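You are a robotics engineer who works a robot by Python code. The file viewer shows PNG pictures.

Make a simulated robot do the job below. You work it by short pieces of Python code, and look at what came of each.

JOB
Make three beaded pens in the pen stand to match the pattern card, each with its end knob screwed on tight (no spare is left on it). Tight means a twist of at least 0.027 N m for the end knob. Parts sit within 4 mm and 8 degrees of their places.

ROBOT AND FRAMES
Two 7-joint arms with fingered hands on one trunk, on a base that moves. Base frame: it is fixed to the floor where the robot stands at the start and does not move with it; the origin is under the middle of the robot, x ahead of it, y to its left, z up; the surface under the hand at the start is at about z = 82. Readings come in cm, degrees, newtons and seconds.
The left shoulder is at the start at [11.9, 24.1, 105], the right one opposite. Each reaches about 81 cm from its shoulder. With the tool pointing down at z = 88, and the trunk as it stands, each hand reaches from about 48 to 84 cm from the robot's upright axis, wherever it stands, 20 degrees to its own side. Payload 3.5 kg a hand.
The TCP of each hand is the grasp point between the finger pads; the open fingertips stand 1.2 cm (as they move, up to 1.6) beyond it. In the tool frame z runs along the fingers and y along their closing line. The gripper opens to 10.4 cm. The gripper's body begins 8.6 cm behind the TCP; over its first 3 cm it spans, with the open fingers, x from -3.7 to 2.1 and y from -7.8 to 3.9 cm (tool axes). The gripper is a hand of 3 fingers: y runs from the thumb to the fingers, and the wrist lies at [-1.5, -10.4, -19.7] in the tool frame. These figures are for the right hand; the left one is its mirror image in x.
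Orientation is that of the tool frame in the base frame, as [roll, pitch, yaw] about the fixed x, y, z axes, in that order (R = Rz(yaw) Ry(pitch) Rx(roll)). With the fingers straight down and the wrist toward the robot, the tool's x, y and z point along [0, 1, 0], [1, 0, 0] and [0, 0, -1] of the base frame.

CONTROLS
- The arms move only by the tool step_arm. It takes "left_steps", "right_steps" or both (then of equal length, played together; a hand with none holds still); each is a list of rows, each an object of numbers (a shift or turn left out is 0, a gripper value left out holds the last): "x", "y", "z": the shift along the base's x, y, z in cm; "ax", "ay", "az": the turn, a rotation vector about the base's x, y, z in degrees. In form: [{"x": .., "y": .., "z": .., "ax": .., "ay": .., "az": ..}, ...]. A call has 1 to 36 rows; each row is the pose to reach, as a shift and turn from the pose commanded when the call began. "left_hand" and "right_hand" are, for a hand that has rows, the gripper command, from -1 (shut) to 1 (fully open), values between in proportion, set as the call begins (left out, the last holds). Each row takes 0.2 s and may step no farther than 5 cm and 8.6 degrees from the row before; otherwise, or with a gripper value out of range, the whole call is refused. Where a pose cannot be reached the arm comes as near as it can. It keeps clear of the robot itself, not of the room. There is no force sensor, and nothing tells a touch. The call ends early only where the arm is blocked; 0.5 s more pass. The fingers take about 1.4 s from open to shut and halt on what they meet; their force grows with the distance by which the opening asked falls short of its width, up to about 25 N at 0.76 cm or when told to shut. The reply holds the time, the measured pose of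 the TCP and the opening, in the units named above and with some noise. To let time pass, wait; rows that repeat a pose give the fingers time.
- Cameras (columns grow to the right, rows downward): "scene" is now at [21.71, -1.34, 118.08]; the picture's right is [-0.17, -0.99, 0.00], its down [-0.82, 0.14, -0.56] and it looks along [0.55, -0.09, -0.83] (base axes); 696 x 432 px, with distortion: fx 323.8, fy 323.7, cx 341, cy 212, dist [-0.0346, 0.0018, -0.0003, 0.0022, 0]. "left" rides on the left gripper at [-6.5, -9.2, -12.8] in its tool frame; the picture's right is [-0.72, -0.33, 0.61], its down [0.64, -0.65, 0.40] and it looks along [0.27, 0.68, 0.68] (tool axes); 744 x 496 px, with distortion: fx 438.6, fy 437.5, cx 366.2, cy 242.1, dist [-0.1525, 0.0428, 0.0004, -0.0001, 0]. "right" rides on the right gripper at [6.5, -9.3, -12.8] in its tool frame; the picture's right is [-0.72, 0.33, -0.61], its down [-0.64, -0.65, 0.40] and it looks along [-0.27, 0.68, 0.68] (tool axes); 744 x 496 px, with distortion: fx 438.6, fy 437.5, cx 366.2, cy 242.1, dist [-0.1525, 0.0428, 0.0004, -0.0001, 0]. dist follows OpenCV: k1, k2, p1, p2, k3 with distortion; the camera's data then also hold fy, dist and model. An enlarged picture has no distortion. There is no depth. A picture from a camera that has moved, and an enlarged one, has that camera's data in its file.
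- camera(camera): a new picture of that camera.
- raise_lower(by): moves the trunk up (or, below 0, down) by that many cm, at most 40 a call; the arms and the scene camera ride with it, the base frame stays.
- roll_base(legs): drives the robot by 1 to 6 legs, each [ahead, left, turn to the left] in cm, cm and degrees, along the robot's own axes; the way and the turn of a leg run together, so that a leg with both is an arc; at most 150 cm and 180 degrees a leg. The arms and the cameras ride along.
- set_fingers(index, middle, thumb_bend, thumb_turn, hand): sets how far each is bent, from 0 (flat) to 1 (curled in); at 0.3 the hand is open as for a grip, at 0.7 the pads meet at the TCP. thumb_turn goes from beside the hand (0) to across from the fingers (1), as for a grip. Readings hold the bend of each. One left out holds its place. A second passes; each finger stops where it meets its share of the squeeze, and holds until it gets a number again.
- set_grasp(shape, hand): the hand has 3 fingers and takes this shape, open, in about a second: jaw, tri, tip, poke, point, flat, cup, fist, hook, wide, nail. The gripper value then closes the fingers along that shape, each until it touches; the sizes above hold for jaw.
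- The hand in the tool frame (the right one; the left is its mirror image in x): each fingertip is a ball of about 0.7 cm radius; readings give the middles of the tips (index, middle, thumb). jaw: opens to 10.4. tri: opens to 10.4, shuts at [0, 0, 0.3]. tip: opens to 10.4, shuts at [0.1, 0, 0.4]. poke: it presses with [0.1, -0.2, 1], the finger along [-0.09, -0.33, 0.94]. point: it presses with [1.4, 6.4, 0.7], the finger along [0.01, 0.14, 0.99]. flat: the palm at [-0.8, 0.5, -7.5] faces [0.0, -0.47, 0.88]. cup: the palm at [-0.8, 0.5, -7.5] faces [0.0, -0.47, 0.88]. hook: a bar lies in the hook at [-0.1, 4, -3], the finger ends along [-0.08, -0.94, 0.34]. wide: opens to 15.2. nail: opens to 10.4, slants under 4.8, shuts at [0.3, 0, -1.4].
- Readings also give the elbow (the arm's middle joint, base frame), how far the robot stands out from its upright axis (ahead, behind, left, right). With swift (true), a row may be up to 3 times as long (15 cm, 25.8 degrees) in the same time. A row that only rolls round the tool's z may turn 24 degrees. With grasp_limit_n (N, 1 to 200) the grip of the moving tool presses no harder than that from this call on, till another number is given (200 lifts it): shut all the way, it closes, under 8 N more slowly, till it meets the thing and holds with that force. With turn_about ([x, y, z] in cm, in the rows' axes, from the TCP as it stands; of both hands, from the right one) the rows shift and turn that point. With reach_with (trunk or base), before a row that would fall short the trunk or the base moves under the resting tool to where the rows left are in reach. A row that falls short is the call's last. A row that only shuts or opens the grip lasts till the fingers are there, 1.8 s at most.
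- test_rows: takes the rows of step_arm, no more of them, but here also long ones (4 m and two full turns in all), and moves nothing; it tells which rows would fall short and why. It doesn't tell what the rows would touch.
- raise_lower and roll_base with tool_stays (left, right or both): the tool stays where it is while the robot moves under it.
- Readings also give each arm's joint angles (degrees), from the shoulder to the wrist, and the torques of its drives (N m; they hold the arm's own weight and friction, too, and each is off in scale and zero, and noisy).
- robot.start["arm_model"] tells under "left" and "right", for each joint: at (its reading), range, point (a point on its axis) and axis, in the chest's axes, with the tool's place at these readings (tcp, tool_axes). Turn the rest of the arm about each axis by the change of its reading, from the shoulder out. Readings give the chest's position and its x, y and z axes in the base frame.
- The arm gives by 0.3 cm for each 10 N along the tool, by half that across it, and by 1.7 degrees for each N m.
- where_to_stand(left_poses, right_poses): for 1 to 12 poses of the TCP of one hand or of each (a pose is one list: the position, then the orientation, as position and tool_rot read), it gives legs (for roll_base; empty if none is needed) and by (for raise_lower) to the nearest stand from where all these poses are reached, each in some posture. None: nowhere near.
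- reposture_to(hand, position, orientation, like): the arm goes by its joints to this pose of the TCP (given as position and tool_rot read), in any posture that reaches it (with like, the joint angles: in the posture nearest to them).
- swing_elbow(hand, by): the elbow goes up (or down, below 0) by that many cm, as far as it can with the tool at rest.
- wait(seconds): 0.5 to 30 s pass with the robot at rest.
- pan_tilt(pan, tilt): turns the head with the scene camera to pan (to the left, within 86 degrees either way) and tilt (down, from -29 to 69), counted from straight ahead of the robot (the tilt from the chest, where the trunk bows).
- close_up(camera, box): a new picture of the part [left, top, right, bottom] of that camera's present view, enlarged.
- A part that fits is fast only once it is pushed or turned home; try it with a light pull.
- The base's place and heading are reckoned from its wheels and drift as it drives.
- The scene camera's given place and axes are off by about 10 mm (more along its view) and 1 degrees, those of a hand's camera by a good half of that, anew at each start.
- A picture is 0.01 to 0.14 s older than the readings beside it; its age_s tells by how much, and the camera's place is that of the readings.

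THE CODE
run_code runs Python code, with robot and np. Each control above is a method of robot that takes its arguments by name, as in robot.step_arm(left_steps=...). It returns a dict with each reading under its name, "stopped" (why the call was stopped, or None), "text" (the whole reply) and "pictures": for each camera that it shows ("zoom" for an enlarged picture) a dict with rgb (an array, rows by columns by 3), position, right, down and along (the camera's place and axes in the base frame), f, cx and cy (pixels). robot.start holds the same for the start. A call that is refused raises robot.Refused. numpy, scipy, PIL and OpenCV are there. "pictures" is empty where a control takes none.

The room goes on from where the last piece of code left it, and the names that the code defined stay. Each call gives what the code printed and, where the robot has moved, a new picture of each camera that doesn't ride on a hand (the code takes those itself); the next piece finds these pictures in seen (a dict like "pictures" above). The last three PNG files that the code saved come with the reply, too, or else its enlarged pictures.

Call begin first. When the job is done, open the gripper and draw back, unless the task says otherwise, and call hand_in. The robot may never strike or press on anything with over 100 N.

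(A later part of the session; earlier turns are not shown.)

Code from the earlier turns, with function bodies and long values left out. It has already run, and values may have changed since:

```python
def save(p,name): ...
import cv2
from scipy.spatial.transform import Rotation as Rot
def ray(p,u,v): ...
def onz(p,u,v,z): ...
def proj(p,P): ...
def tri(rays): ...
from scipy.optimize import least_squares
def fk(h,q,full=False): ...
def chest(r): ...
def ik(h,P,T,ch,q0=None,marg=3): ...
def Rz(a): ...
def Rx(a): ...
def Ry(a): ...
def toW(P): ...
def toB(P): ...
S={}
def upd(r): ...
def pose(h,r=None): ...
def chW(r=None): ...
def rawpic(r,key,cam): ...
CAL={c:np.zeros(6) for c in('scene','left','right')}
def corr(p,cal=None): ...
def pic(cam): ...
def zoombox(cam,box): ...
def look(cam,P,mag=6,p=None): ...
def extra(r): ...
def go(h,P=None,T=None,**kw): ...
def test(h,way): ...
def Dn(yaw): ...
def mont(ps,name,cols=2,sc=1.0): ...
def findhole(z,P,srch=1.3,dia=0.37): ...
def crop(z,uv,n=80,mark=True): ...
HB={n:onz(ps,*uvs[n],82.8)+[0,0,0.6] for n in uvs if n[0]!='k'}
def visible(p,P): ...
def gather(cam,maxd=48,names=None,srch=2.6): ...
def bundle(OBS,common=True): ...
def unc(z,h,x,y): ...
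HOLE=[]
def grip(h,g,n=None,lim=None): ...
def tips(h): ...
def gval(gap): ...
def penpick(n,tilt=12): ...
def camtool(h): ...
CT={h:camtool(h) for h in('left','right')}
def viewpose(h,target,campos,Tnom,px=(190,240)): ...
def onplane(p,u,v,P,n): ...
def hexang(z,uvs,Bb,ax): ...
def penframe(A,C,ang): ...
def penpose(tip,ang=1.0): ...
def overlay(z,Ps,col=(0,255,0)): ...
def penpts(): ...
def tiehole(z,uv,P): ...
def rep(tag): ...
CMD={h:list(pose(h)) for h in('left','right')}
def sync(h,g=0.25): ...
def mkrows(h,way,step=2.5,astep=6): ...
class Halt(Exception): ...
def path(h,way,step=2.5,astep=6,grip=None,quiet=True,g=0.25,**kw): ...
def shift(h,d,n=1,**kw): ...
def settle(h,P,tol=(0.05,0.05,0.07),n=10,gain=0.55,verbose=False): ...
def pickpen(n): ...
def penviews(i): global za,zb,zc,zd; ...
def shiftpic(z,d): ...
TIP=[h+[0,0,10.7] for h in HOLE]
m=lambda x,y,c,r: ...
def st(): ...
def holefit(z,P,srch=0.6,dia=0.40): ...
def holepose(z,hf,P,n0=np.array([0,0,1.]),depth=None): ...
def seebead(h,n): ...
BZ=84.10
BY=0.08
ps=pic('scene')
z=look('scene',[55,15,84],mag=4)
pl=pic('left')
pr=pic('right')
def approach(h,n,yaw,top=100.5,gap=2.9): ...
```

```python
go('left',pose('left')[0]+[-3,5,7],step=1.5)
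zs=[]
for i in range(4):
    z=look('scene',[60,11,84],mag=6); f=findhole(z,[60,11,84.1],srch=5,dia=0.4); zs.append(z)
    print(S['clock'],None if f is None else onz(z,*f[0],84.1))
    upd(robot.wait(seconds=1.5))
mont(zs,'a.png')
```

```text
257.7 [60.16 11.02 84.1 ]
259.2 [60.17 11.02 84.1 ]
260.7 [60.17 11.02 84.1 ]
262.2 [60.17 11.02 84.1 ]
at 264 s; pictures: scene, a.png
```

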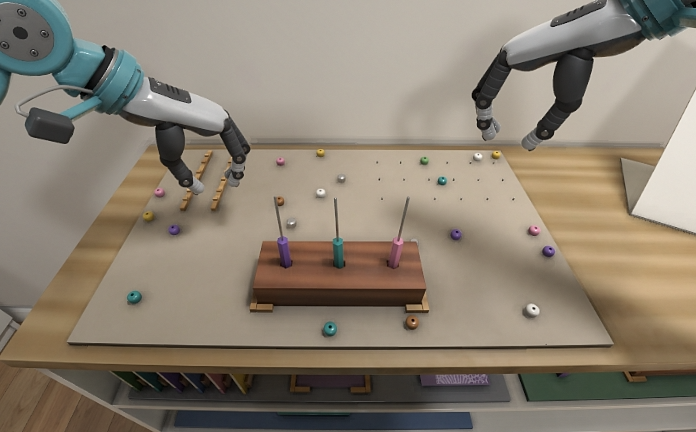

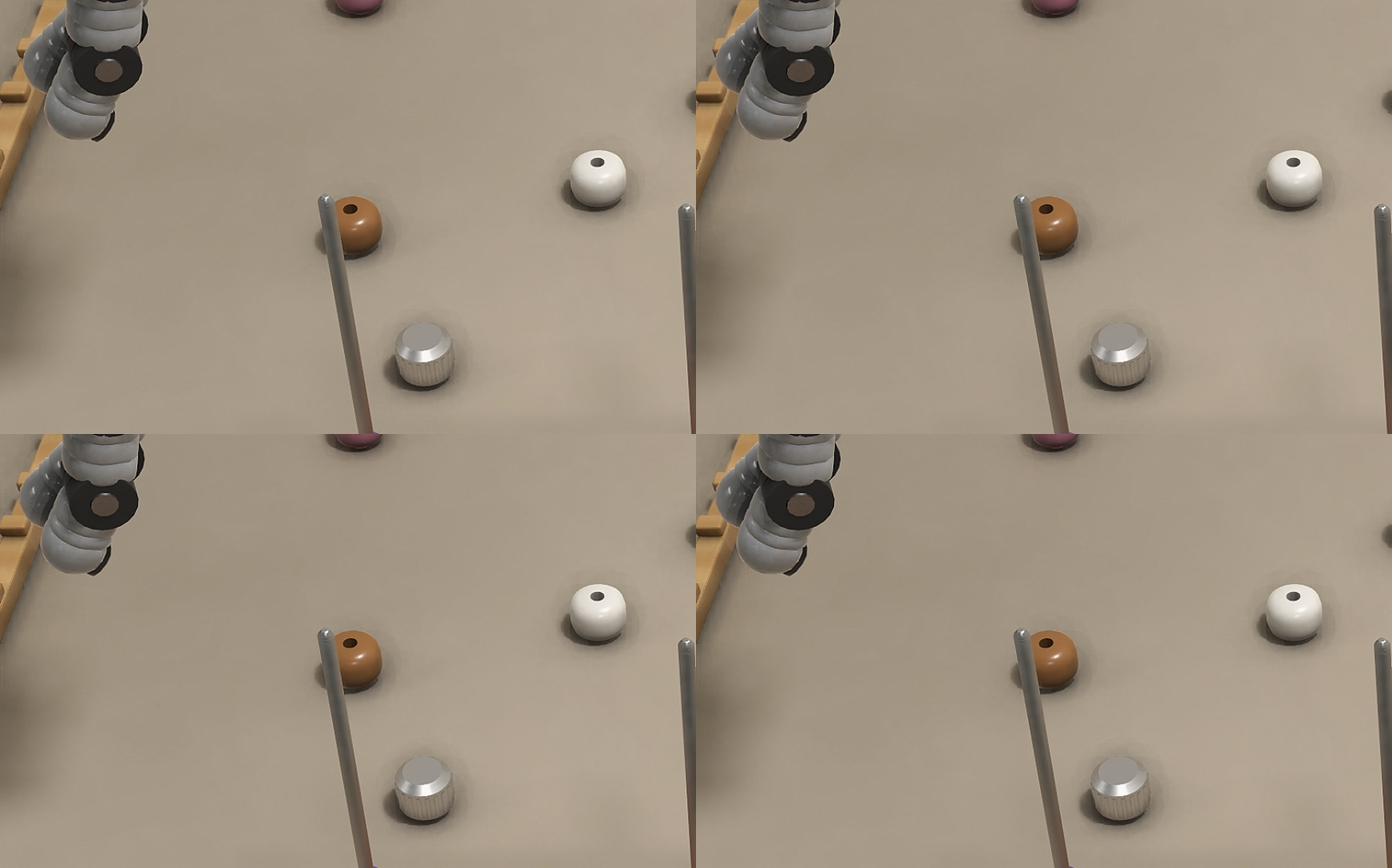

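```python
HB['br1']=np.array([60.17,11.02,84.1])
z=approach('left','br1',-60,top=92)
mont([z,look('scene',HB['br1'])],'a.png')
```

```text
bead br1 off [-0.7  0.8  0. ] tilt deg [-0.16 -0.3 ] dia 0.392 rms 0.13 n 90
 bead br1 off [0.5 0.4 0. ] tilt deg [ 0.03 -0.11] dia 0.396 rms 0.11 n 90
  err [ 1.6 -0.9 -0.1]
 bead br1 off [-0.9 -0.5  0. ] tilt deg [-0.08 -0.  ] dia 0.392 rms 0.12 n 89
  err [-1.1 -1.   0.9]
 bead br1 off [0.9 0.4 0. ] tilt deg [-0.08 -0.18] dia 0.396 rms 0.11 n 90
  err [ 1.4  1.4 -0.6]
 bead br1 off [1.2 1.  0. ] tilt deg [-0.06 -0.06] dia 0.396 rms 0.13 n 89
  err [ 3.  -0.6 -0.1]
 bead br1 off [ 0.9 -1.7  0. ] tilt deg [-0.26 -0.17] dia 0.394 rms 0.11 n 89
  err [-2.4 -1.3  1.3]
 bead br1 off [ 1.3 -0.4  0. ] tilt deg [-0.18 -0.26] dia 0.395 rms 0.13 n 90
  err [ 0.3  0.  -1. ]
at 272 s; pictures: scene, a.png
```

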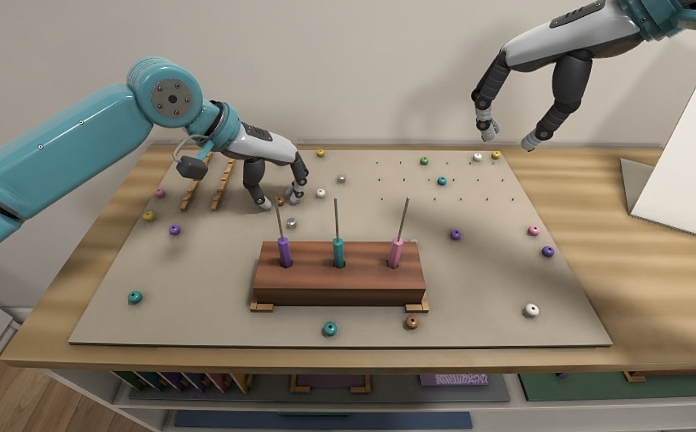

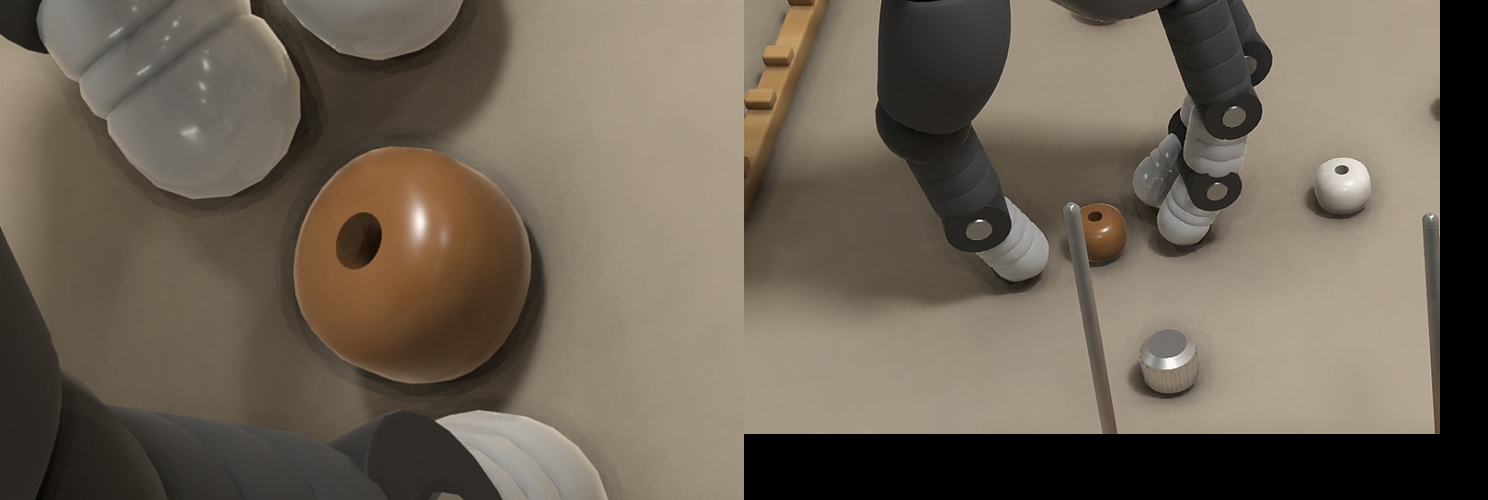

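```python
shift('left',[0,0,1.0],2)
def relpix(h,P):
    z=look(h,P); hf=holefit(z,P,srch=0.8)
    return np.array([(hf['c'][0]-z['cx'])/z['f'],(hf['c'][1]-z['cy'])/z['f']]),z
def expt(seq,P=None,h='left'):
    P=HB['br1'] if P is None else P
    x0,z=relpix(h,P); dep=(P-z['position'])@z['along']
    J=-np.stack([z['right']-x0[0]*z['along'],z['down']-x0[1]*z['along']]); r0=pose(h)[0]; cmd=np.zeros(3)
    for d,n in seq:
        t=S['clock']; shift(h,d,n); cmd+=d; x,z=relpix(h,P)
        print('cmd',np.round(J@cmd*10,1),'read',np.round(J@(pose(h)[0]-r0)*10,1),'seen',np.round((x-x0)*dep*10,1),'seen-cmd',np.round(((x-x0)*dep-J@cmd)*10,1),S[h+'_joint angles'],round(S['clock']-t,1))
expt([([0,0,0],1)]*2+[([0,.03,0],1)]*6+[([0,-.03,0],1)]*6+[([0,0,-.04],1)]*8+[([0,0,.32],1),([0,0,-.32],2)]*2)
```

```text
cmd [0. 0.] read [-0.1 -0.1] seen [-0.1 -0.2] seen-cmd [-0.1 -0.2] [86.5, 35.3, -62.7, 90.6, 80.9, -69.0, -11.2] 0.2
cmd [0. 0.] read [-0.2 -0.2] seen [-0.2 -0.3] seen-cmd [-0.2 -0.3] [86.5, 35.3, -62.7, 90.5, 80.9, -69.0, -11.2] 0.3
cmd [ 0.  -0.3] read [ 1.5 -2.4] seen [ 1.1 -1.4] seen-cmd [ 1.1 -1.1] [86.6, 35.3, -62.6, 90.3, 81.1, -69.1, -11.5] 0.5
cmd [ 0.  -0.6] read [ 1.6 -2.3] seen [ 1.3 -1.2] seen-cmd [ 1.2 -0.6] [86.6, 35.3, -62.6, 90.3, 81.1, -69.1, -11.5] 0.3
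cmd [ 0.1 -0.9] read [ 0.1 -2.7] seen [ 0.7 -1.2] seen-cmd [ 0.7 -0.4] [86.5, 35.3, -62.6, 90.2, 81.1, -69.1, -11.5] 0.4
cmd [ 0.1 -1.2] read [ 0.8 -3.6] seen [ 0.8 -2.3] seen-cmd [ 0.7 -1.1] [86.4, 35.4, -62.6, 90.3, 81.1, -69.1, -11.6] 0.5
cmd [ 0.1 -1.5] read [ 0.8 -3.6] seen [ 0.7 -2.3] seen-cmd [ 0.6 -0.8] [86.4, 35.4, -62.6, 90.3, 81.1, -69.1, -11.6] 0.3
cmd [ 0.1 -1.8] read [ 0.8 -3.6] seen [ 0.7 -2.4] seen-cmd [ 0.6 -0.6] [86.4, 35.4, -62.6, 90.3, 81.1, -69.1, -11.6] 0.3
cmd [ 0.1 -1.5] read [ 0.5 -2.8] seen [ 0.  -2.2] seen-cmd [-0.1 -0.7] [86.4, 35.6, -62.6, 90.6, 81.1, -69.1, -11.5] 0.5
cmd [ 0.1 -1.2] read [ 1.2 -3.1] seen [ 0.5 -1.4] seen-cmd [ 0.4 -0.2] [86.4, 35.3, -62.6, 90.2, 81.0, -69.1, -11.5] 0.5
cmd [ 0.1 -0.9] read [ 1.3 -3.1] seen [ 0.7 -1.4] seen-cmd [ 0.6 -0.5] [86.5, 35.3, -62.6, 90.2, 81.0, -69.1, -11.5] 0.3
cmd [ 0.  -0.6] read [ 1.3 -3. ] seen [ 0.7 -1.3] seen-cmd [ 0.6 -0.7] [86.5, 35.3, -62.6, 90.2, 81.0, -69.1, -11.5] 0.3
cmd [ 0.  -0.3] read [ 1.3 -3.1] seen [ 0.7 -1.4] seen-cmd [ 0.6 -1.1] [86.4, 35.3, -62.6, 90.2, 81.0, -69.1, -11.5] 0.3
cmd [0. 0.] read [ 0.3 -1.8] seen [ 0.5 -0.5] seen-cmd [ 0.5 -0.5] [86.5, 35.2, -62.6, 90.2, 81.0, -69.1, -11.4] 0.4
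cmd [-0.2 -0.1] read [ 0.4 -1.8] seen [ 0.6 -0.5] seen-cmd [ 0.8 -0.4] [86.5, 35.2, -62.6, 90.2, 80.9, -69.1, -11.4] 0.3
cmd [-0.5 -0.2] read [ 0.4 -1.7] seen [ 0.6 -0.4] seen-cmd [ 1.1 -0.2] [86.5, 35.2, -62.6, 90.2, 80.9, -69.1, -11.4] 0.3
cmd [-0.7 -0.3] read [ 0.3 -1.7] seen [ 0.6 -0.4] seen-cmd [ 1.3 -0.1] [86.5, 35.2, -62.6, 90.2, 80.9, -69.1, -11.4] 0.3
cmd [-1.  -0.4] read [-1.3 -1. ] seen [-0.8 -0.4] seen-cmd [ 0.1 -0. ] [86.3, 35.3, -62.7, 90.5, 80.8, -69.0, -11.2] 0.4
cmd [-1.2 -0.5] read [-0.8 -2.9] seen [-0.3 -0.8] seen-cmd [ 0.9 -0.2] [86.3, 35.2, -62.6, 90.2, 80.9, -69.0, -11.4] 0.5
cmd [-1.4 -0.6] read [-1.1 -2.8] seen [-0.7 -0.8] seen-cmd [ 0.8 -0.2] [86.2, 35.2, -62.7, 90.2, 80.8, -68.9, -11.5] 0.5
cmd [-1.7 -0.7] read [-1.2 -2.9] seen [-0.8 -0.9] seen-cmd [ 0.9 -0.1] [86.2, 35.2, -62.7, 90.2, 80.8, -68.9, -11.5] 0.3
cmd [-1.9 -0.8] read [-2.2 -2. ] seen [-1.4 -1.1] seen-cmd [ 0.5 -0.3] [86.1, 35.2, -62.7, 90.2, 80.7, -68.8, -11.5] 0.5
cmd [0. 0.] read [ 0.9 -2.9] seen [ 0.4 -0.6] seen-cmd [ 0.4 -0.6] [86.4, 35.2, -62.6, 90.3, 80.9, -69.1, -11.4] 0.5
cmd [-1.9 -0.8] read [ 0.  -1.9] seen [-1.  -0.9] seen-cmd [ 0.9 -0.1] [86.2, 35.2, -62.6, 90.2, 80.8, -68.9, -11.5] 0.7
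cmd [0. 0.] read [ 1.1 -1.4] seen [ 1.  -0.2] seen-cmd [ 1.  -0.2] [86.5, 35.1, -62.5, 90.3, 80.9, -69.2, -11.4] 0.5
cmd [-1.9 -0.8] read [-1.8 -2.3] seen [-1.2 -0.9] seen-cmd [ 0.7 -0.1] [86.1, 35.1, -62.6, 90.2, 80.7, -68.9, -11.5] 0.7
at 283 s; pictures: scene, 746_zoom.png, 749_zoom.png, 752_zoom.png
```

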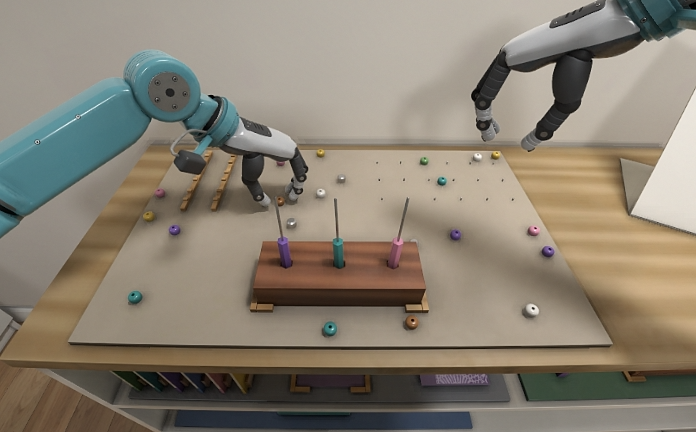

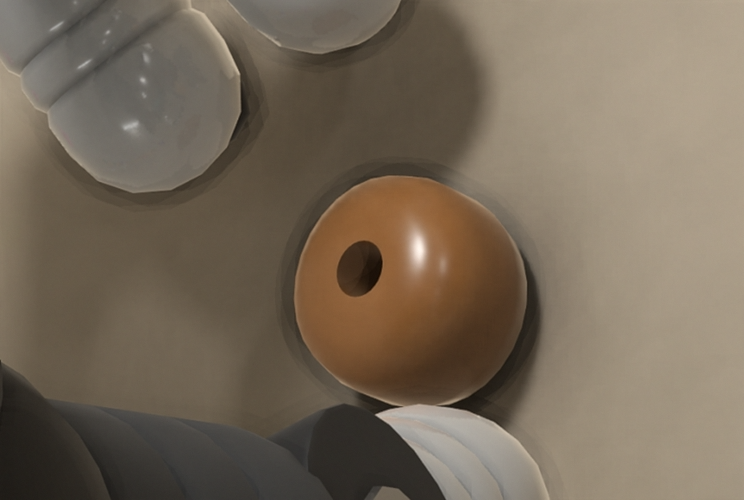

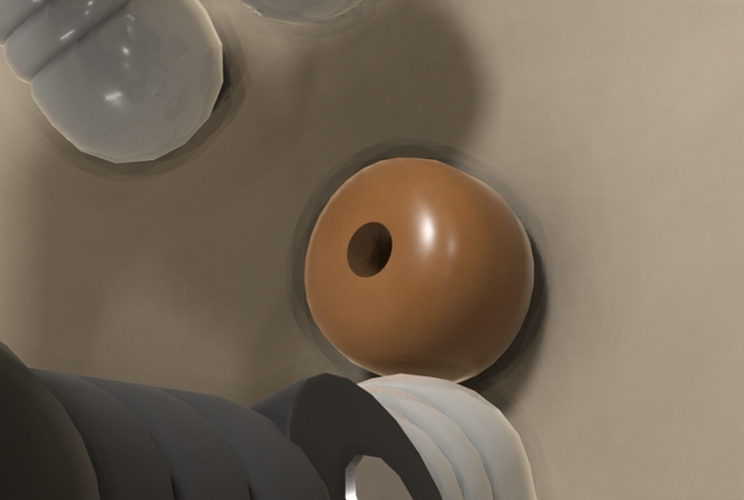

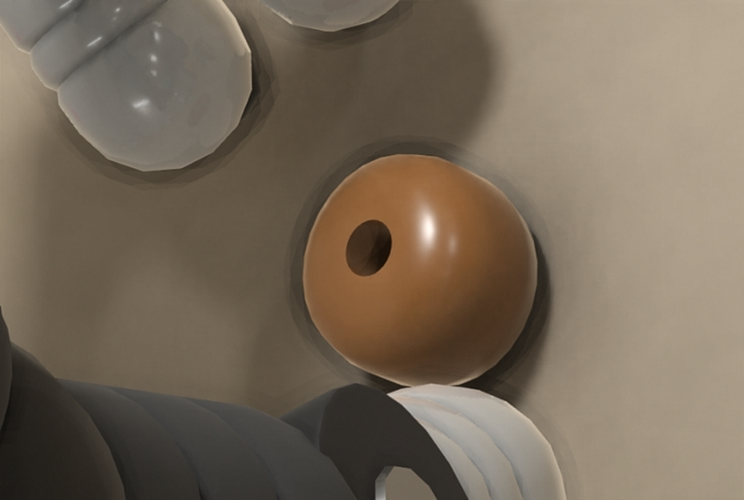

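```python
for k in range(8):
    shift('left',[0,0,0.2*(-1)**k])
    if k>=4: upd(robot.wait(seconds=0.8))
    c,M=camtool('left'); z=look('left',HB['br1']); hf=holefit(z,HB['br1'],srch=0.8)
    P,T=pose('left')
    print(np.round(c,3).tolist(),np.round(Rot.from_matrix(M@CT['left'][1].T).as_rotvec(degrees=True),2),'read-cmd',np.round((P-CMD['left'][0])*10,1),np.round(Rot.from_matrix(T@CMD['left'][1].T).as_rotvec(degrees=True),2),'bead',np.round((onz(z,*hf['c'],84.1)-HB['br1'])*10,1))
save(z,'a.png')
```

```text
[-7.067, -9.45, -13.108] [ 0.08  0.05 -0.08] read-cmd [-1.   1.6 -0.8] [-0.07 -0.06  0.  ] bead [ 0.5 -0.2  0. ]
[-7.174, -9.752, -12.97] [0.12 0.11 0.09] read-cmd [ 1.4  0.1 -0.5] [-0.03  0.08 -0.  ] bead [-0.5  0.6  0. ]
[-7.195, -9.715, -13.069] [ 0.13  0.   -0.05] read-cmd [ 0.7  1.1 -0.8] [-0.07 -0.06  0.  ] bead [-0.9  0.9  0. ]
[-7.112, -9.7, -13.051] [ 0.08  0.03 -0.06] read-cmd [-0.2 -0.3  0.2] [-0.03  0.08 -0.  ] bead [-0.1  0.6  0. ]
[-7.222, -9.465, -12.929] [ 0.06  0.12 -0.06] read-cmd [-0.3  1.1  0. ] [-0.03  0.08 -0.  ] bead [-0.8 -0.4  0. ]
[-7.337, -9.505, -12.888] [-0.01  0.12 -0.03] read-cmd [0.1 1.4 0.3] [-0.03  0.08 -0.  ] bead [-2.  -0.2  0. ]
[-7.135, -9.562, -12.931] [ 0.06 -0.   -0.03] read-cmd [-0.7  0.1 -0.2] [-0.03  0.08 -0.  ] bead [-1.2 -0.1  0. ]
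[-7.156, -9.504, -13.119] [ 0.02  0.16 -0.06] read-cmd [ 0.3  0.9 -0.2] [-0.03  0.08 -0.  ] bead [ 1.6 -0.3  0. ]
at 290 s; pictures: scene, a.png
```

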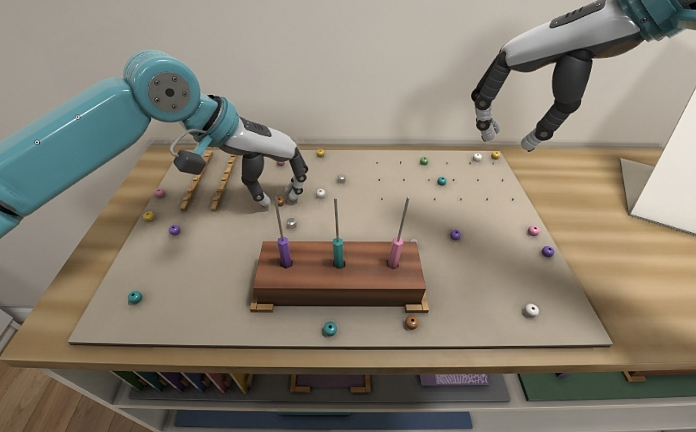

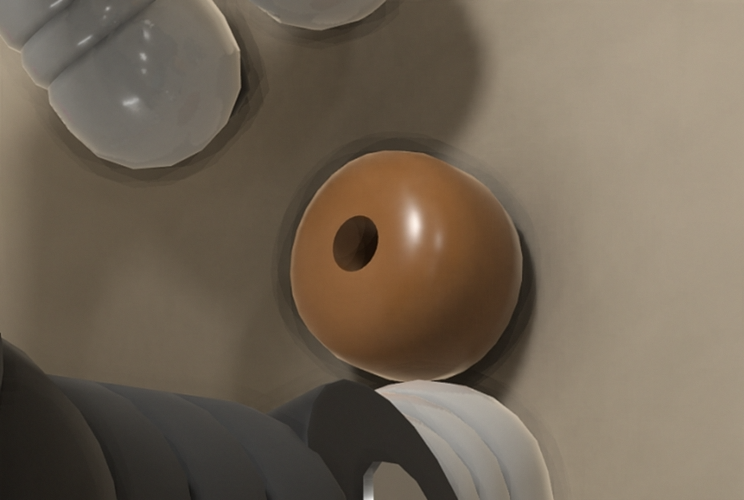

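```python
CTS={'left':[],'right':[]}
NOM={'left':np.array([-6.5,-9.2,-12.8]),'right':np.array([6.5,-9.3,-12.8])}
for h in CT:
    c,M=CT[h]; c0=NOM[h]+M@CAL[h][3:]; CTS[h]=[(c0,M)]*3; print(h,c0)
def ctmean(h):
    c=np.mean([a for a,b in CTS[h]],0); M=Rot.from_matrix(np.array([b for a,b in CTS[h]])).mean().as_matrix(); return c,M
FULL={'left':pic('left'),'right':pic('right')}
def rigid(h,p):
    c,M=CT[h]; P,T=CMD[h]; q=dict(p); q['position']=P+T@c; q['right'],q['down'],q['along']=(T@M).T; return q
def look(cam,P,mag=6,p=None):
    if p is None: p=pic(cam) if cam=='scene' else rigid(cam,FULL[cam])
    H,W=p['rgb'].shape[:2]; u,v=proj(p,P); w,h=W/mag,H/mag
    l=np.clip(u-w/2,0,W-w); t=np.clip(v-h/2,0,H-h)
    z=zoombox(cam,[round(l),round(t),round(l+w),round(t+h)])
    if cam=='scene': return z
    Pm,T=pose(cam); s=(T.T@(z['position']-Pm),T.T@np.stack([z['right'],z['down'],z['along']],1))
    if np.linalg.norm(s[0]-CTS[cam][-1][0])>0.04: CTS[cam].append(s)
    return rigid(cam,z)
for h in CT: CT[h]=ctmean(h)
def path(h,way,step=2.5,astep=6,grip=None,quiet=True,g=0.15,**kw):
    rows,P,T=mkrows(h,way,step,astep)
    assert len(rows)<=36,len(rows)
    a={h+'_steps':rows}
    if grip is not None: a[h+'_hand']=float(grip)
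    r=upd(robot.step_arm(**a,**kw)); CMD[h]=[P,T]
    Pm,Tm=pose(h); e=np.linalg.norm(Pm-P); ea=np.degrees(Rot.from_matrix(Tm@T.T).magnitude())
    RES[h].append(np.r_[Pm-P,Rot.from_matrix(Tm@T.T).as_rotvec(degrees=True)])
    sync(h,g)
    bad=r['stopped'] or e>0.6 or ea>2
    if bad or not quiet or extra(r):
        print(h,'at',Pm,'err %.2f cm %.2f deg'%(e,ea),'gap',S[h+'_finger_gap'],r['stopped'] or '',extra(r) or '')
    if bad: raise Halt()
    return r
RES={'left':[],'right':[]}
CMD['left'][0]=CMD['left'][0]+[0,0.06,-0.025]
def centre(h,n,see=None):
    see=see or seebead; T=CMD[h][1]; G=lambda P:np.array([P[0],P[1],BZ])-T@[0,BY,0]
    P,z=see(h,n); go(h,G(P),step=0.5,g=0)
    for i in range(4):
        P,z=see(h,n); e=G(P)-CMD[h][0]; print('  err',np.round(e*10,1))
        if np.linalg.norm(e[:2])<0.06: break
        shift(h,e*0.8)
    return z
z0=centre('left','br1')
print(np.round(np.array(RES['left']),2))
grip('left',-1,lim=4); upd(robot.wait(seconds=0.6)); print(S['left_finger_gap'],S['left_fingertips'])
P,z1=seebead('left','br1'); z2=look('scene',HB['br1'])
shift('left',[0,0,2.4],4); print(S['left_finger_gap'],S['left_fingertips'])
z3=look('left',CMD['left'][0]); mont([z0,z1,z2,z3],'a.png')
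```

```text
left [ -7.09  -9.55 -13.01]
right [  6.82  -9.52 -13.49]
 bead br1 off [0.2 0.2 0. ] tilt deg [-0.11 -0.19] dia 0.392 rms 0.12 n 90
 bead br1 off [ 0.8 -0.3  0. ] tilt deg [-0.02 -0.06] dia 0.392 rms 0.13 n 90
  err [ 0.5 -0.5  0. ]
 bead br1 off [0.2 0.4 0. ] tilt deg [-0.05 -0.03] dia 0.393 rms 0.12 n 90
  err [-0.5  0.7  0. ]
 bead br1 off [0.7 0.  0. ] tilt deg [-0.19 -0.18] dia 0.392 rms 0.12 n 90
  err [ 0.4 -0.3  0. ]
[[-0.07 -0.02  0.03 -0.07 -0.06  0.  ]
 [-0.04 -0.14  0.03 -0.03  0.08 -0.  ]
 [-0.03 -0.13  0.01  0.02 -0.01 -0.  ]]
0.8 [[-0.89, 0.78, 0.42], [0.93, 1.08, 0.42], [-0.02, -1.5, 0.31]]
 bead br1 off [-0.3  1.8  0. ] tilt deg [-3.54  2.41] dia 0.391 rms 0.15 n 75
0.75 [[-0.81, 0.86, 0.4], [0.93, 1.08, 0.42], [-0.02, -1.5, 0.31]]
at 296 s; pictures: scene, a.png
```

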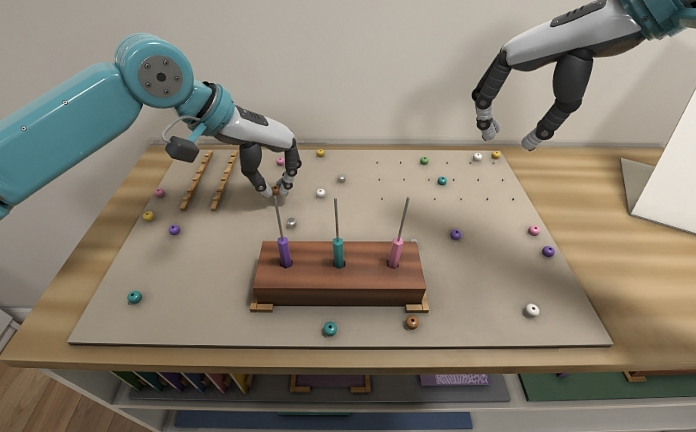

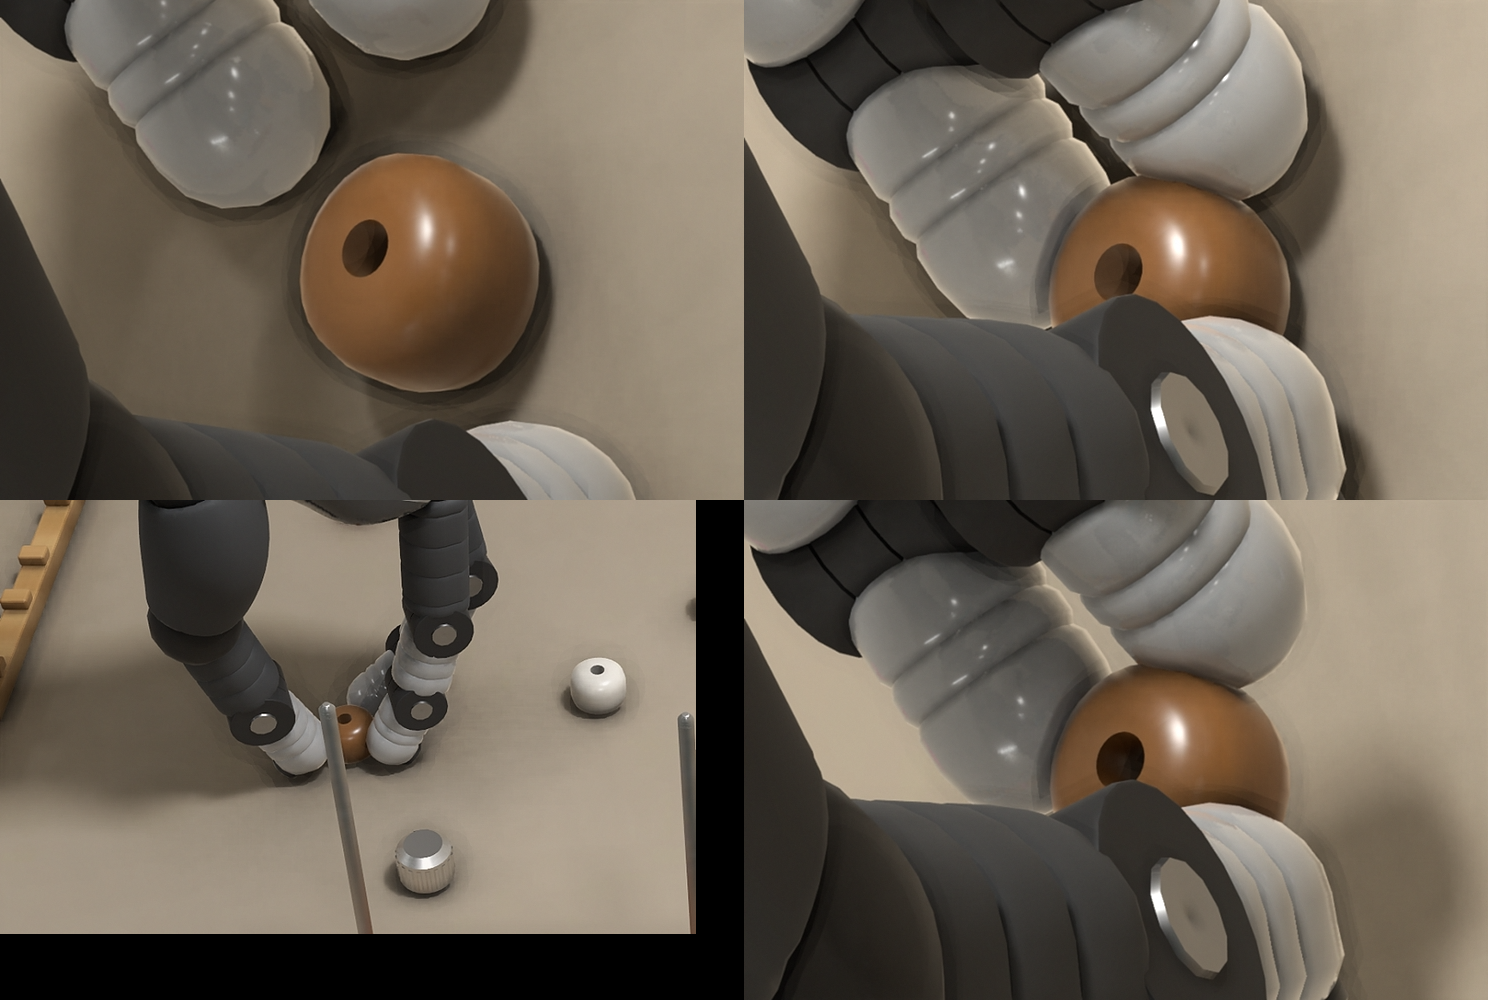

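```python
from scipy.ndimage import map_coordinates
def circ(C,n,r,k=90):
    a=np.cross(n,[1,0,0.]);a/=np.linalg.norm(a);b=np.cross(n,a);t=np.linspace(0,2*np.pi,k,endpoint=False)
    return C+r*(np.outer(np.cos(t),a)+np.outer(np.sin(t),b))
def rimfit(z,P,n=np.array([0,0,1.]),srch=0.45,r=0.196,img=None):
    """find a dark disc of known size near P and its sub-pixel rim"""
    P=np.array(P,float); s=z['f']/((P-z['position'])@z['along']); c0=proj(z,P); E=proj(z,circ(P,n,r))-c0
    Tn=np.roll(E,-1,0)-np.roll(E,1,0); N=np.stack([Tn[:,1],-Tn[:,0]],1); N/=np.linalg.norm(N,axis=1)[:,None]
    if (N*E).sum()<0: N=-N
    g=np.log(z['rgb'].astype(np.float32).max(2)+8) if img is None else img
    sg=max(1.0,0.014*s); gs=cv2.GaussianBlur(g,(0,0),sg); gy,gx=np.gradient(gs)
    R=int(srch*s); dd=np.arange(-R,R+1,1.0 if s<100 else 1.5); X,Y=np.meshgrid(dd,dd); sc=np.zeros(X.shape)
    for e,nn in zip(E[::2],N[::2]):
        co=[Y+c0[1]+e[1],X+c0[0]+e[0]]
        ax=map_coordinates(gx,co,order=1);ay=map_coordinates(gy,co,order=1)
        v=(ax*nn[0]+ay*nn[1])-0.7*abs(ax*nn[1]-ay*nn[0])
        sc+=np.clip(v*sg/0.07,0,1)
    sc/=len(E[::2]); sc[X**2+Y**2>R*R]=0; sc=cv2.GaussianBlur(sc,(0,0),0.7)
    k=np.unravel_index(sc.argmax(),sc.shape); c=c0+[X[k],Y[k]]; score=sc[k]
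    g1=cv2.GaussianBlur(np.exp(g),(0,0),0.7); base=c+E
    for it,w in enumerate((max(2.5,0.04*s),1.8)):
        tt=np.arange(-w,w+.01,0.2); Q=base[:,None]+N[:,None]*tt[None,:,None]
        I=map_coordinates(g1,[Q[...,1],Q[...,0]],order=3,mode='nearest'); G=cv2.GaussianBlur(np.gradient(I,axis=1),(9,1),2.0); j=G.argmax(1)
        pts=Q[np.arange(len(Q)),j]; st=G.max(1); ok=(st>0.4*np.median(st))&(j>0)&(j<len(tt)-1); keep=ok.copy()
        if ok.sum()<20: return dict(c=c,score=score,n=0,rms=9,pts=pts,s=s)
        A=np.c_[N,N[:,0]**2,N[:,0]*N[:,1],N[:,1]**2]; y=tt[j]
        for _ in range(8):
            x=np.linalg.lstsq(A[keep],y[keep],rcond=None)[0]; rr=y-A@x; keep=ok&(abs(rr)<max(0.3,2.5*np.median(abs(rr[ok]))))
        base=base+N*(A@x)[:,None]; c=c+x[:2]
    return dict(c=c,score=score,pts=pts[keep],n=int(keep.sum()),rms=rr[keep].std(),s=s)
HD=0.393
def inhand(h,show=None):
    """bead's top-hole centre and axis in the tool frame, from the hand's own camera"""
    P,T=CMD[h]; guess=P+T@HELD[0]; z=look(h,guess); hf=rimfit(z,guess,-T@HELD[1])
    C,n,D=holepose(z,hf,guess,-T@HELD[1]); o=z['position']; C2=o+(C-o)*HD/D
    print(' held: hole',np.round(T.T@(C-P),2),'by size',np.round(T.T@(C2-P),2),'tilt',np.round(np.degrees((T.T@-n)[:2]),1),'score %.2f n %d rms %.2f'%(hf['score'],hf['n'],hf['rms']))
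    im=z['rgb'].copy()
    for p in hf['pts']: im[int(round(p[1])),int(round(p[0]))]=(0,255,0)
    return T.T@(C-P),T.T@-n,im,z,hf
HELD=[np.array([0,-0.1,0.]),np.array([0,0,1.])]
c,a,im,z,hf=inhand('left'); HELD=[c,a]
def rodaxis(i):
    a=TIP[i]-(HOLE[i]+[0,0,-1.3]); return a/np.linalg.norm(a)
def hover(h,i,gap,yaw):
    T0=Dn(yaw); a=rodaxis(i); R=Rot.align_vectors([-a],[T0@HELD[1]])[0].as_matrix(); T=R@T0
    return TIP[i]+a*gap-T@(HELD[0]+1.2*HELD[1]),T
Ph,Th=hover('left',1,1.2,-65); print(Ph,Th[:,2])
P=CMD['left'][0]
path('left',[([P[0],P[1],102.5],None),(Ph+[0,0,2.3],Th)],step=2,astep=6); go('left',Ph,Th,step=0.8)
c,a,im,z,hf=inhand('left'); HELD=[c,a]
zo=look('left',TIP[1],mag=5); zs_=look('scene',TIP[1]+[0,0,0.5])
Htop=CMD['left'][0]+CMD['left'][1]@HELD[0]
mont([im,overlay(zo,[TIP[1],Htop]),overlay(zs_,[TIP[1],Htop])],'a.png')
print(S['left_joint angles'],toW(S['left_elbow']))
```

```text
held: hole [ 0.01 -0.09 -0.01] by size [0.75 0.89 1.33] tilt [ 7.7 -2.3] score 0.83 n 48 rms 0.14
[ 45.79   1.3  100.19] [-0.12 -0.12 -0.99]
 held: hole [ 0.02 -0.11 -0.  ] by size [ 0.07 -0.06  0.08] tilt [2.1 4.4] score 0.90 n 70 rms 0.11
[100.1, 29.4, -56.6, 111.0, 93.0, -79.3, 18.8] [ 38.73  36.87 104.4 ]
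at 301 s; pictures: scene, a.png
```

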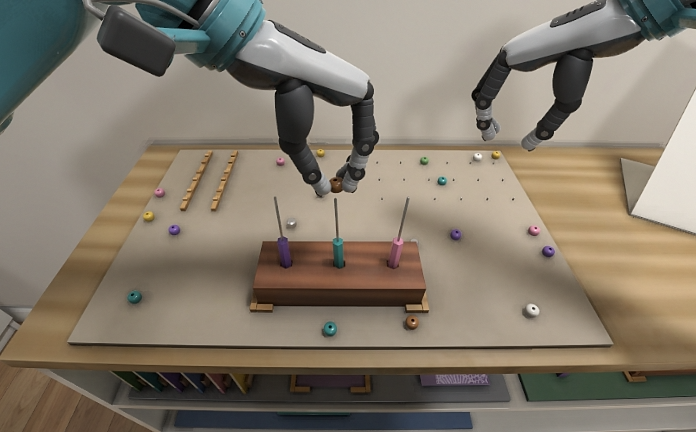

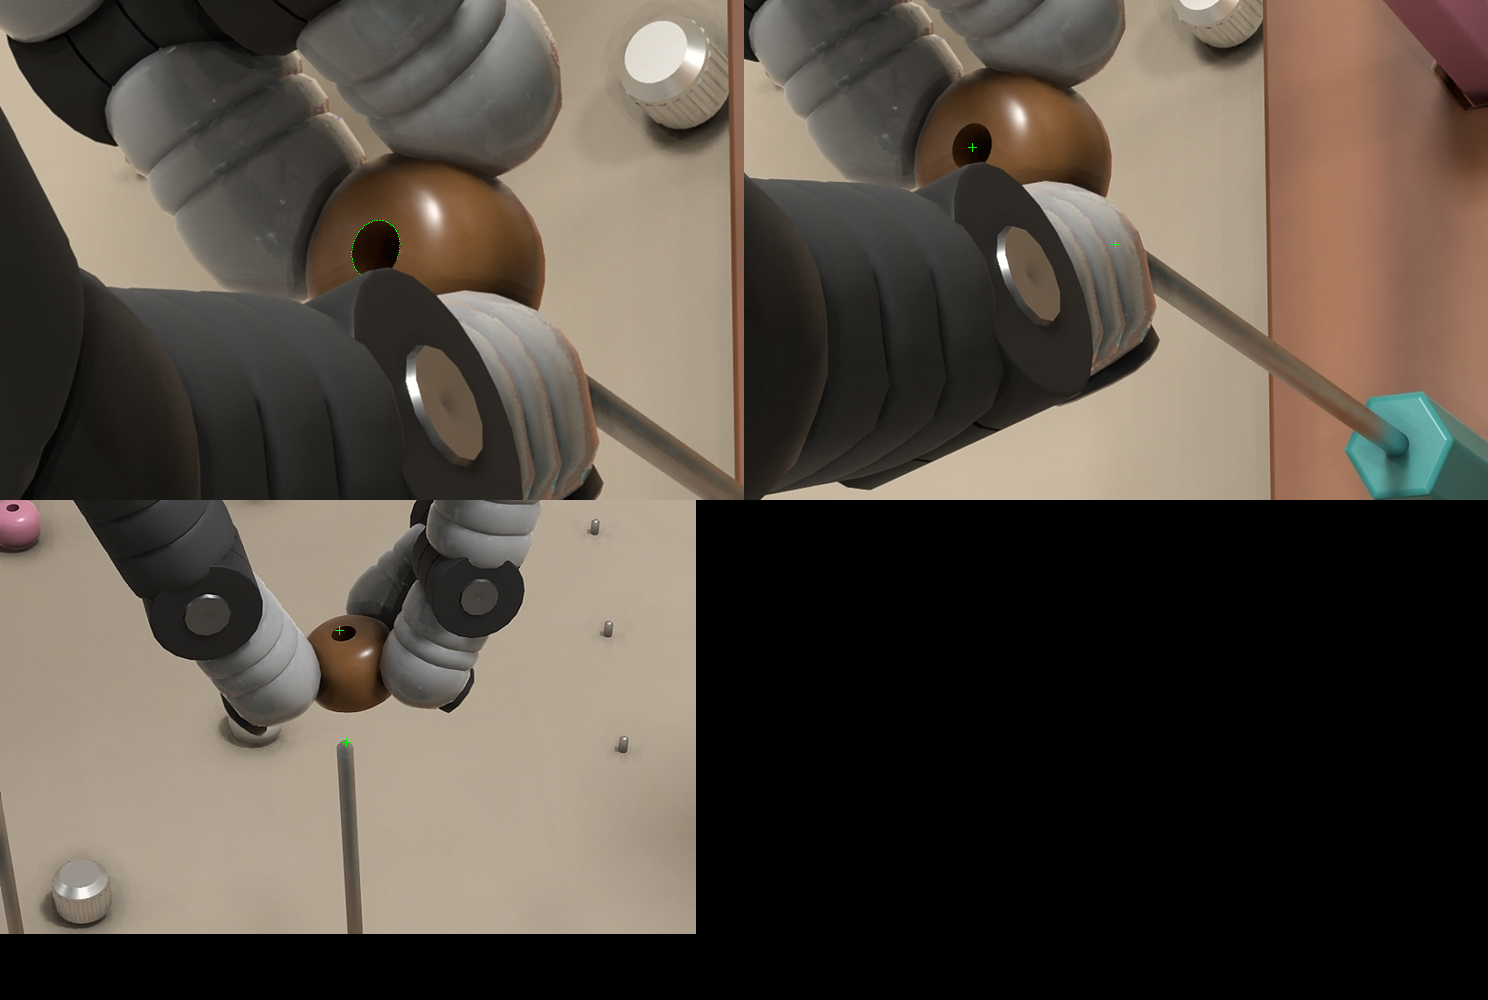

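```python
def holepose2(z,hf,P,n0,wd=0.15):
    """circle of known diameter, depth loosely held near P"""
    o=z['position']; D=np.array([ray(z,*p)[1] for p in hf['pts']]); d0=ray(z,*hf['c'])[1]
    L=(np.array(P)-o)@d0; a=np.cross(d0,[0,0,1.]);a/=np.linalg.norm(a);b=np.cross(d0,a)
    e1=np.cross(n0,a);e1/=np.linalg.norm(e1);e2=np.cross(n0,e1)
    def un(x):
        n=n0+x[2]*e1+x[3]*e2; return o+(L+x[4])*d0+x[0]*a+x[1]*b,n/np.linalg.norm(n)
    def f(x):
        C,n=un(x); Q=o+D*(((C-o)@n)/(D@n))[:,None]; return np.r_[(np.linalg.norm(Q-C,axis=1)-HD/2)*hf['s']/0.25,x[4]/wd*2]
    s=least_squares(f,np.zeros(5),loss='cauchy'); C,n=un(s.x); r=f(s.x)[:-1]*0.25
    return C,n,int((abs(r)<0.45).sum())
def fithole(z,P,n,srch=0.45,multi=True):
    best=None
    starts=[n]+([Rot.from_rotvec(v,degrees=True).apply(n) for v in([7,0,0],[-7,0,0],[0,7,0],[0,-7,0])] if multi else [])
    hf0=rimfit(z,P,n,srch); o,d=ray(z,*hf0['c']); P0=o+d*((P-o)@d)
    for n1 in starts:
        C=P0
        for it in range(2):
            hf=rimfit(z,C,n1,0.05)
            if hf['n']<20: k=0;break
            C,n1,k=holepose2(z,hf,P,n1)
        if k and (best is None or k>best[2]): best=(C,n1,k,hf)
        if best and best[2]>=84: break
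    return best
def draw(z,hf=None,lines=()):
    im=z['rgb'].copy()
    if hf:
        for p in hf['pts']: im[int(round(p[1])),int(round(p[0]))]=(0,255,0)
    for L in lines:
        for u,v in proj(z,L):
            if 0<=u<im.shape[1]-1 and 0<=v<im.shape[0]-1: im[int(round(v)),int(round(u))]=(255,0,255)
    return im
def rodfit(z,i,s0,s1,srch=0.55):
    a=rodaxis(i); n=np.cross(TIP[i]-z['position'],a); n/=np.linalg.norm(n)
    ss=np.arange(s0,s1,0.05); uv=proj(z,TIP[i]-np.outer(ss,a)); H,W=z['rgb'].shape[:2]
    ss=ss[(uv[:,0]>25)&(uv[:,0]<W-25)&(uv[:,1]>25)&(uv[:,1]<H-25)]
    dt=0.005; tt=np.arange(-srch-0.25,srch+0.25,dt); img=z['rgb'].astype(np.float32); best=None; w=int(round(0.148/dt))
    for sl in (np.arange(-0.03,0.031,0.005) if ss[-1]-ss[0]>2.5 else [0]):
        Q=TIP[i]-ss[:,None,None]*a+(tt[None,:,None]+sl*ss[:,None,None])*n
        uv=proj(z,Q.reshape(-1,3)).reshape(len(ss),len(tt),2).astype(np.float32)
        I=cv2.remap(img,uv[...,0],uv[...,1],cv2.INTER_LINEAR,borderMode=cv2.BORDER_REPLICATE)
        I=cv2.GaussianBlur(I,(9,5),sigmaX=1.5,sigmaY=1.2); G=np.sqrt(np.linalg.norm(np.gradient(I,axis=1),axis=2)).mean(0)
        sc=np.sqrt(np.roll(G,w)*np.roll(G,-w)); sc[:w+5]=0; sc[-w-5:]=0; k=sc.argmax()
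        if best is None or sc[k]>best[0]: best=(sc[k],tt[k],sl,sc[k]/np.sort(sc[abs(tt-tt[k])>0.06])[-1])
    sc,t0,sl,ratio=best
    lines=[TIP[i]-np.outer(ss,a)+np.outer(t0+sl*ss+e,n) for e in(-.15,.15)]
    return n,t0,sl,ratio,lines
COUNT=[0,0,0]
def measure(h,i,gap,tilt=True):
    """sideways offset of the bead's lower hole from the rod's axis, by the own and the scene camera"""
    global HELD,VIEW
    P,T=CMD[h]; a=rodaxis(i); free=6.4-1.2*COUNT[i]; H=P+T@HELD[0]; VIEW=[]
    z=look(h,H+[0,0,-1.6],mag=6); C,n,k,hf=fithole(z,H,-T@HELD[1],srch=0.3,multi=tilt)
    moved=np.linalg.norm(np.cross(C-H,ray(z,*hf['c'])[1])); dt=np.degrees(np.arccos(np.clip(n@(-T@HELD[1]),-1,1)))
    HELD=[T.T@(C-P),T.T@-n]
    z1=look(h,TIP[i]-a*(min(free,4)/2+1),mag=6) if free>2.5 else z
    s0=max(0.25,2.05-gap); own=None
    if free-0.1-s0>0.35:
        n1,t1,sl1,q1,L1=rodfit(z1,i,s0,free-0.1); own=n1@(C-1.2*n-TIP[i])-t1
    else: L1=[];q1=0;sl1=0
    zs=look('scene',H+[0,0,-2.0]); Cs,ns,ks,hfs=fithole(zs,H,n,srch=0.4,multi=False)
    n2,t2,sl2,q2,L2=rodfit(zs,i,max(0.3,0.75-gap),free-0.2); sce=n2@(Cs-1.2*n-TIP[i])-t2
    VIEW=[draw(z,hf),draw(z1,None,L1),draw(zs,hfs,L2)]
    if own is not None: d=np.linalg.solve(np.array([n1,n2,a]),[own,sce,0])
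    else: d=n2*sce
    mis=np.degrees(n-a)[:2]
    print(' gap %.2f offset mm'%gap,np.round(d[:2]*10,2),'tilt vs rod',np.round(mis,1),'(scene',np.round(np.degrees(ns-a)[:2],1),') rim',k,ks,'rod q %.2f %.2f'%(q1,q2),'slope %.3f %.3f'%(sl1,sl2),'moved %.2f mm %.1f deg'%(moved*10,dt),'' if own is not None else 'SCENE ONLY')
    return d,mis
d,mis=measure('left',1,1.2); print(HELD)
Ph,Th=hover('left',1,1.2,-65); go('left',Ph,Th,step=0.5,astep=3,g=0)
d,mis=measure('left',1,1.2); print(HELD)
mont(VIEW,'a.png')
```

```text
gap 1.20 offset mm [ 0.05 -2.46] tilt vs rod [2.5 8.4] (scene [2.9 8. ] ) rim 72 90 rod q 1.46 2.97 slope 0.005 0.000 moved 0.02 mm 0.3 deg 
[array([ 0.05, -0.08,  0.05]), array([0.03, 0.08, 1.  ])]
 gap 1.20 offset mm [-0.13 -0.07] tilt vs rod [-0.1 -0.1] (scene [ 0.6 -0. ] ) rim 72 90 rod q 1.67 2.86 slope 0.000 0.000 moved 0.01 mm 0.1 deg 
[array([ 0.06, -0.07,  0.06]), array([0.03, 0.07, 1.  ])]
at 302 s; pictures: scene, a.png
```

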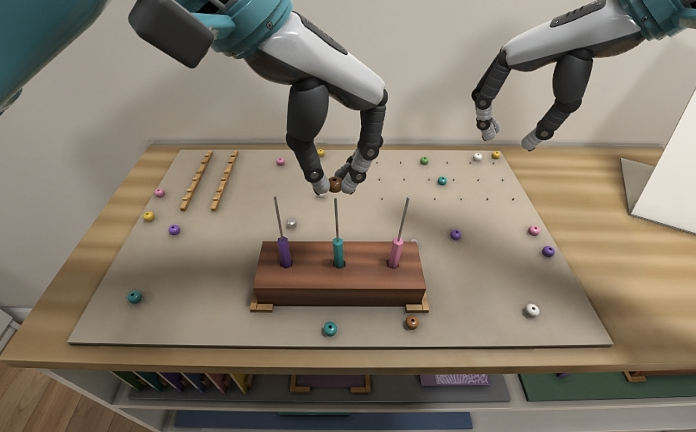

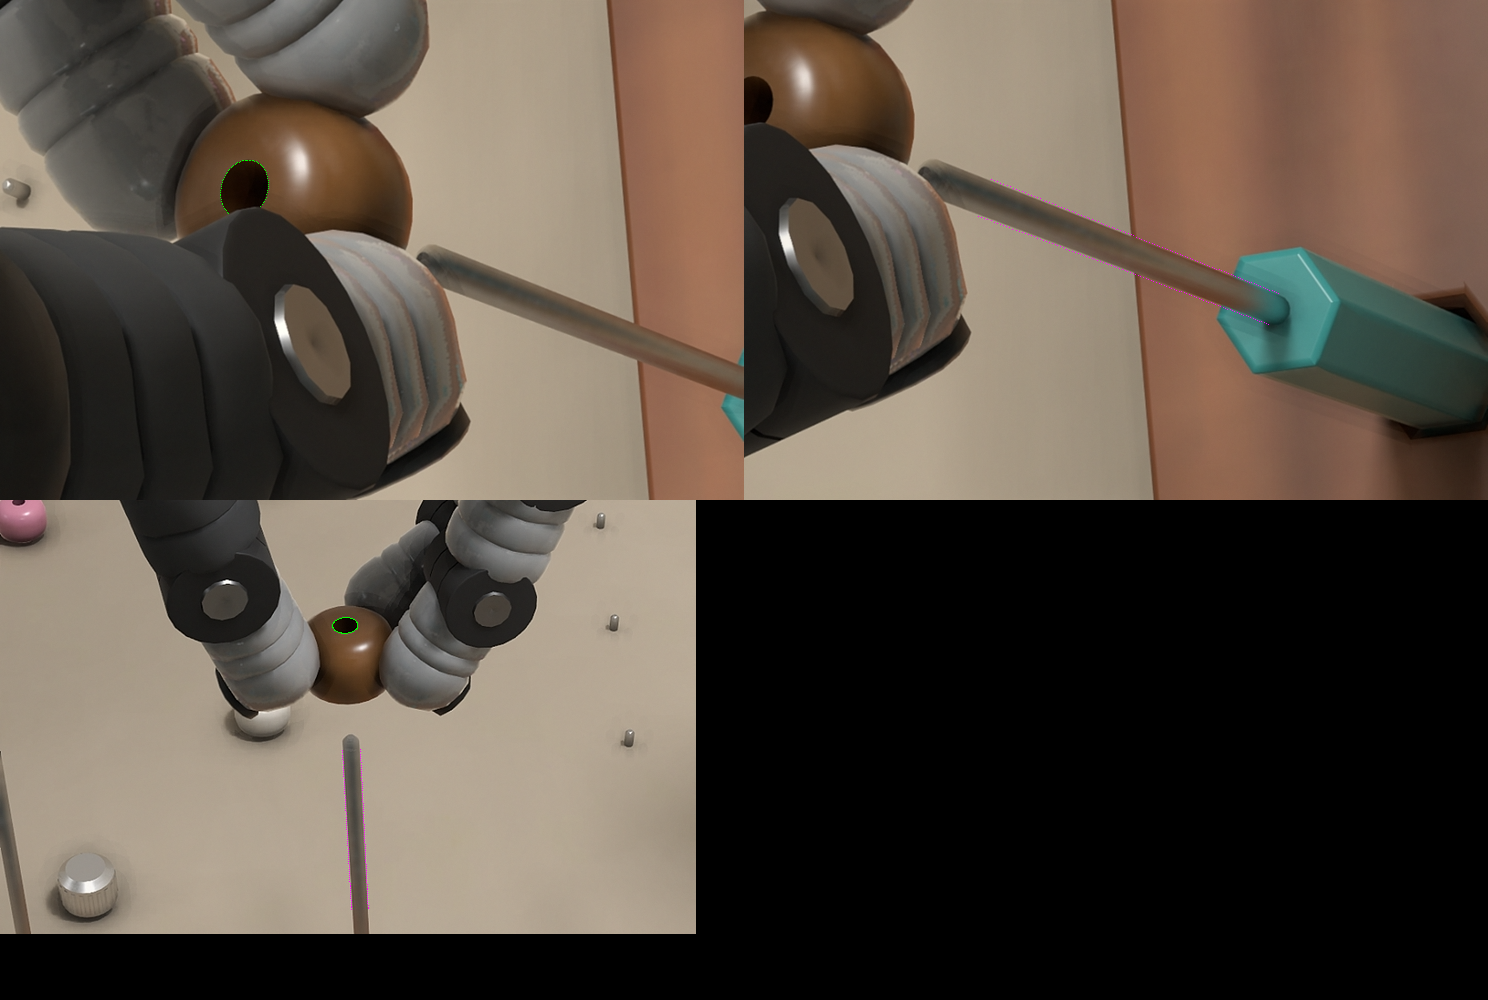

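```python
def descend(h,i,g0,g1,d=np.zeros(3),step=0.25):
    v=-rodaxis(i)*(g0-g1)-d; shift(h,v,max(1,int(np.ceil(np.linalg.norm(v)/step))))
descend('left',1,1.2,0.25,d)
for k in range(4):
    d,mis=measure('left',1,0.25,False)
    if np.linalg.norm(d)<0.045: break
    shift('left',-0.7*d)
v0=VIEW[2]
descend('left',1,0.25,-0.25,0.5*d,step=0.17)
d,mis=measure('left',1,-0.25,False)
mont([v0]+VIEW,'a.png',sc=0.7)
```

```text
gap 0.25 offset mm [ 0.24 -0.44] tilt vs rod [-0.1 -0.2] (scene [ 0.3 -0.2] ) rim 72 90 rod q 1.63 2.96 slope 0.000 0.000 moved 0.00 mm 0.1 deg 
 gap 0.25 offset mm [ 0.19 -0.43] tilt vs rod [-0.1 -0.1] (scene [0.7 0. ] ) rim 71 90 rod q 1.70 2.95 slope 0.000 0.000 moved 0.00 mm 0.1 deg 
 gap 0.25 offset mm [ 0.17 -0.43] tilt vs rod [-0.1 -0. ] (scene [ 0.3 -0.2] ) rim 71 90 rod q 1.71 2.97 slope 0.000 0.000 moved 0.00 mm 0.1 deg 
 gap 0.25 offset mm [ 0.27 -0.39] tilt vs rod [-0.1 -0.2] (scene [ 0.4 -0. ] ) rim 72 90 rod q 1.76 2.91 slope 0.000 0.000 moved 0.00 mm 0.2 deg 
 gap -0.25 offset mm [-0.51  0.57] tilt vs rod [-0.1 -0. ] (scene [0.5 0.1] ) rim 72 90 rod q 1.63 2.94 slope 0.000 0.000 moved 0.00 mm 0.1 deg
at 305 s; pictures: scene, a.png
```

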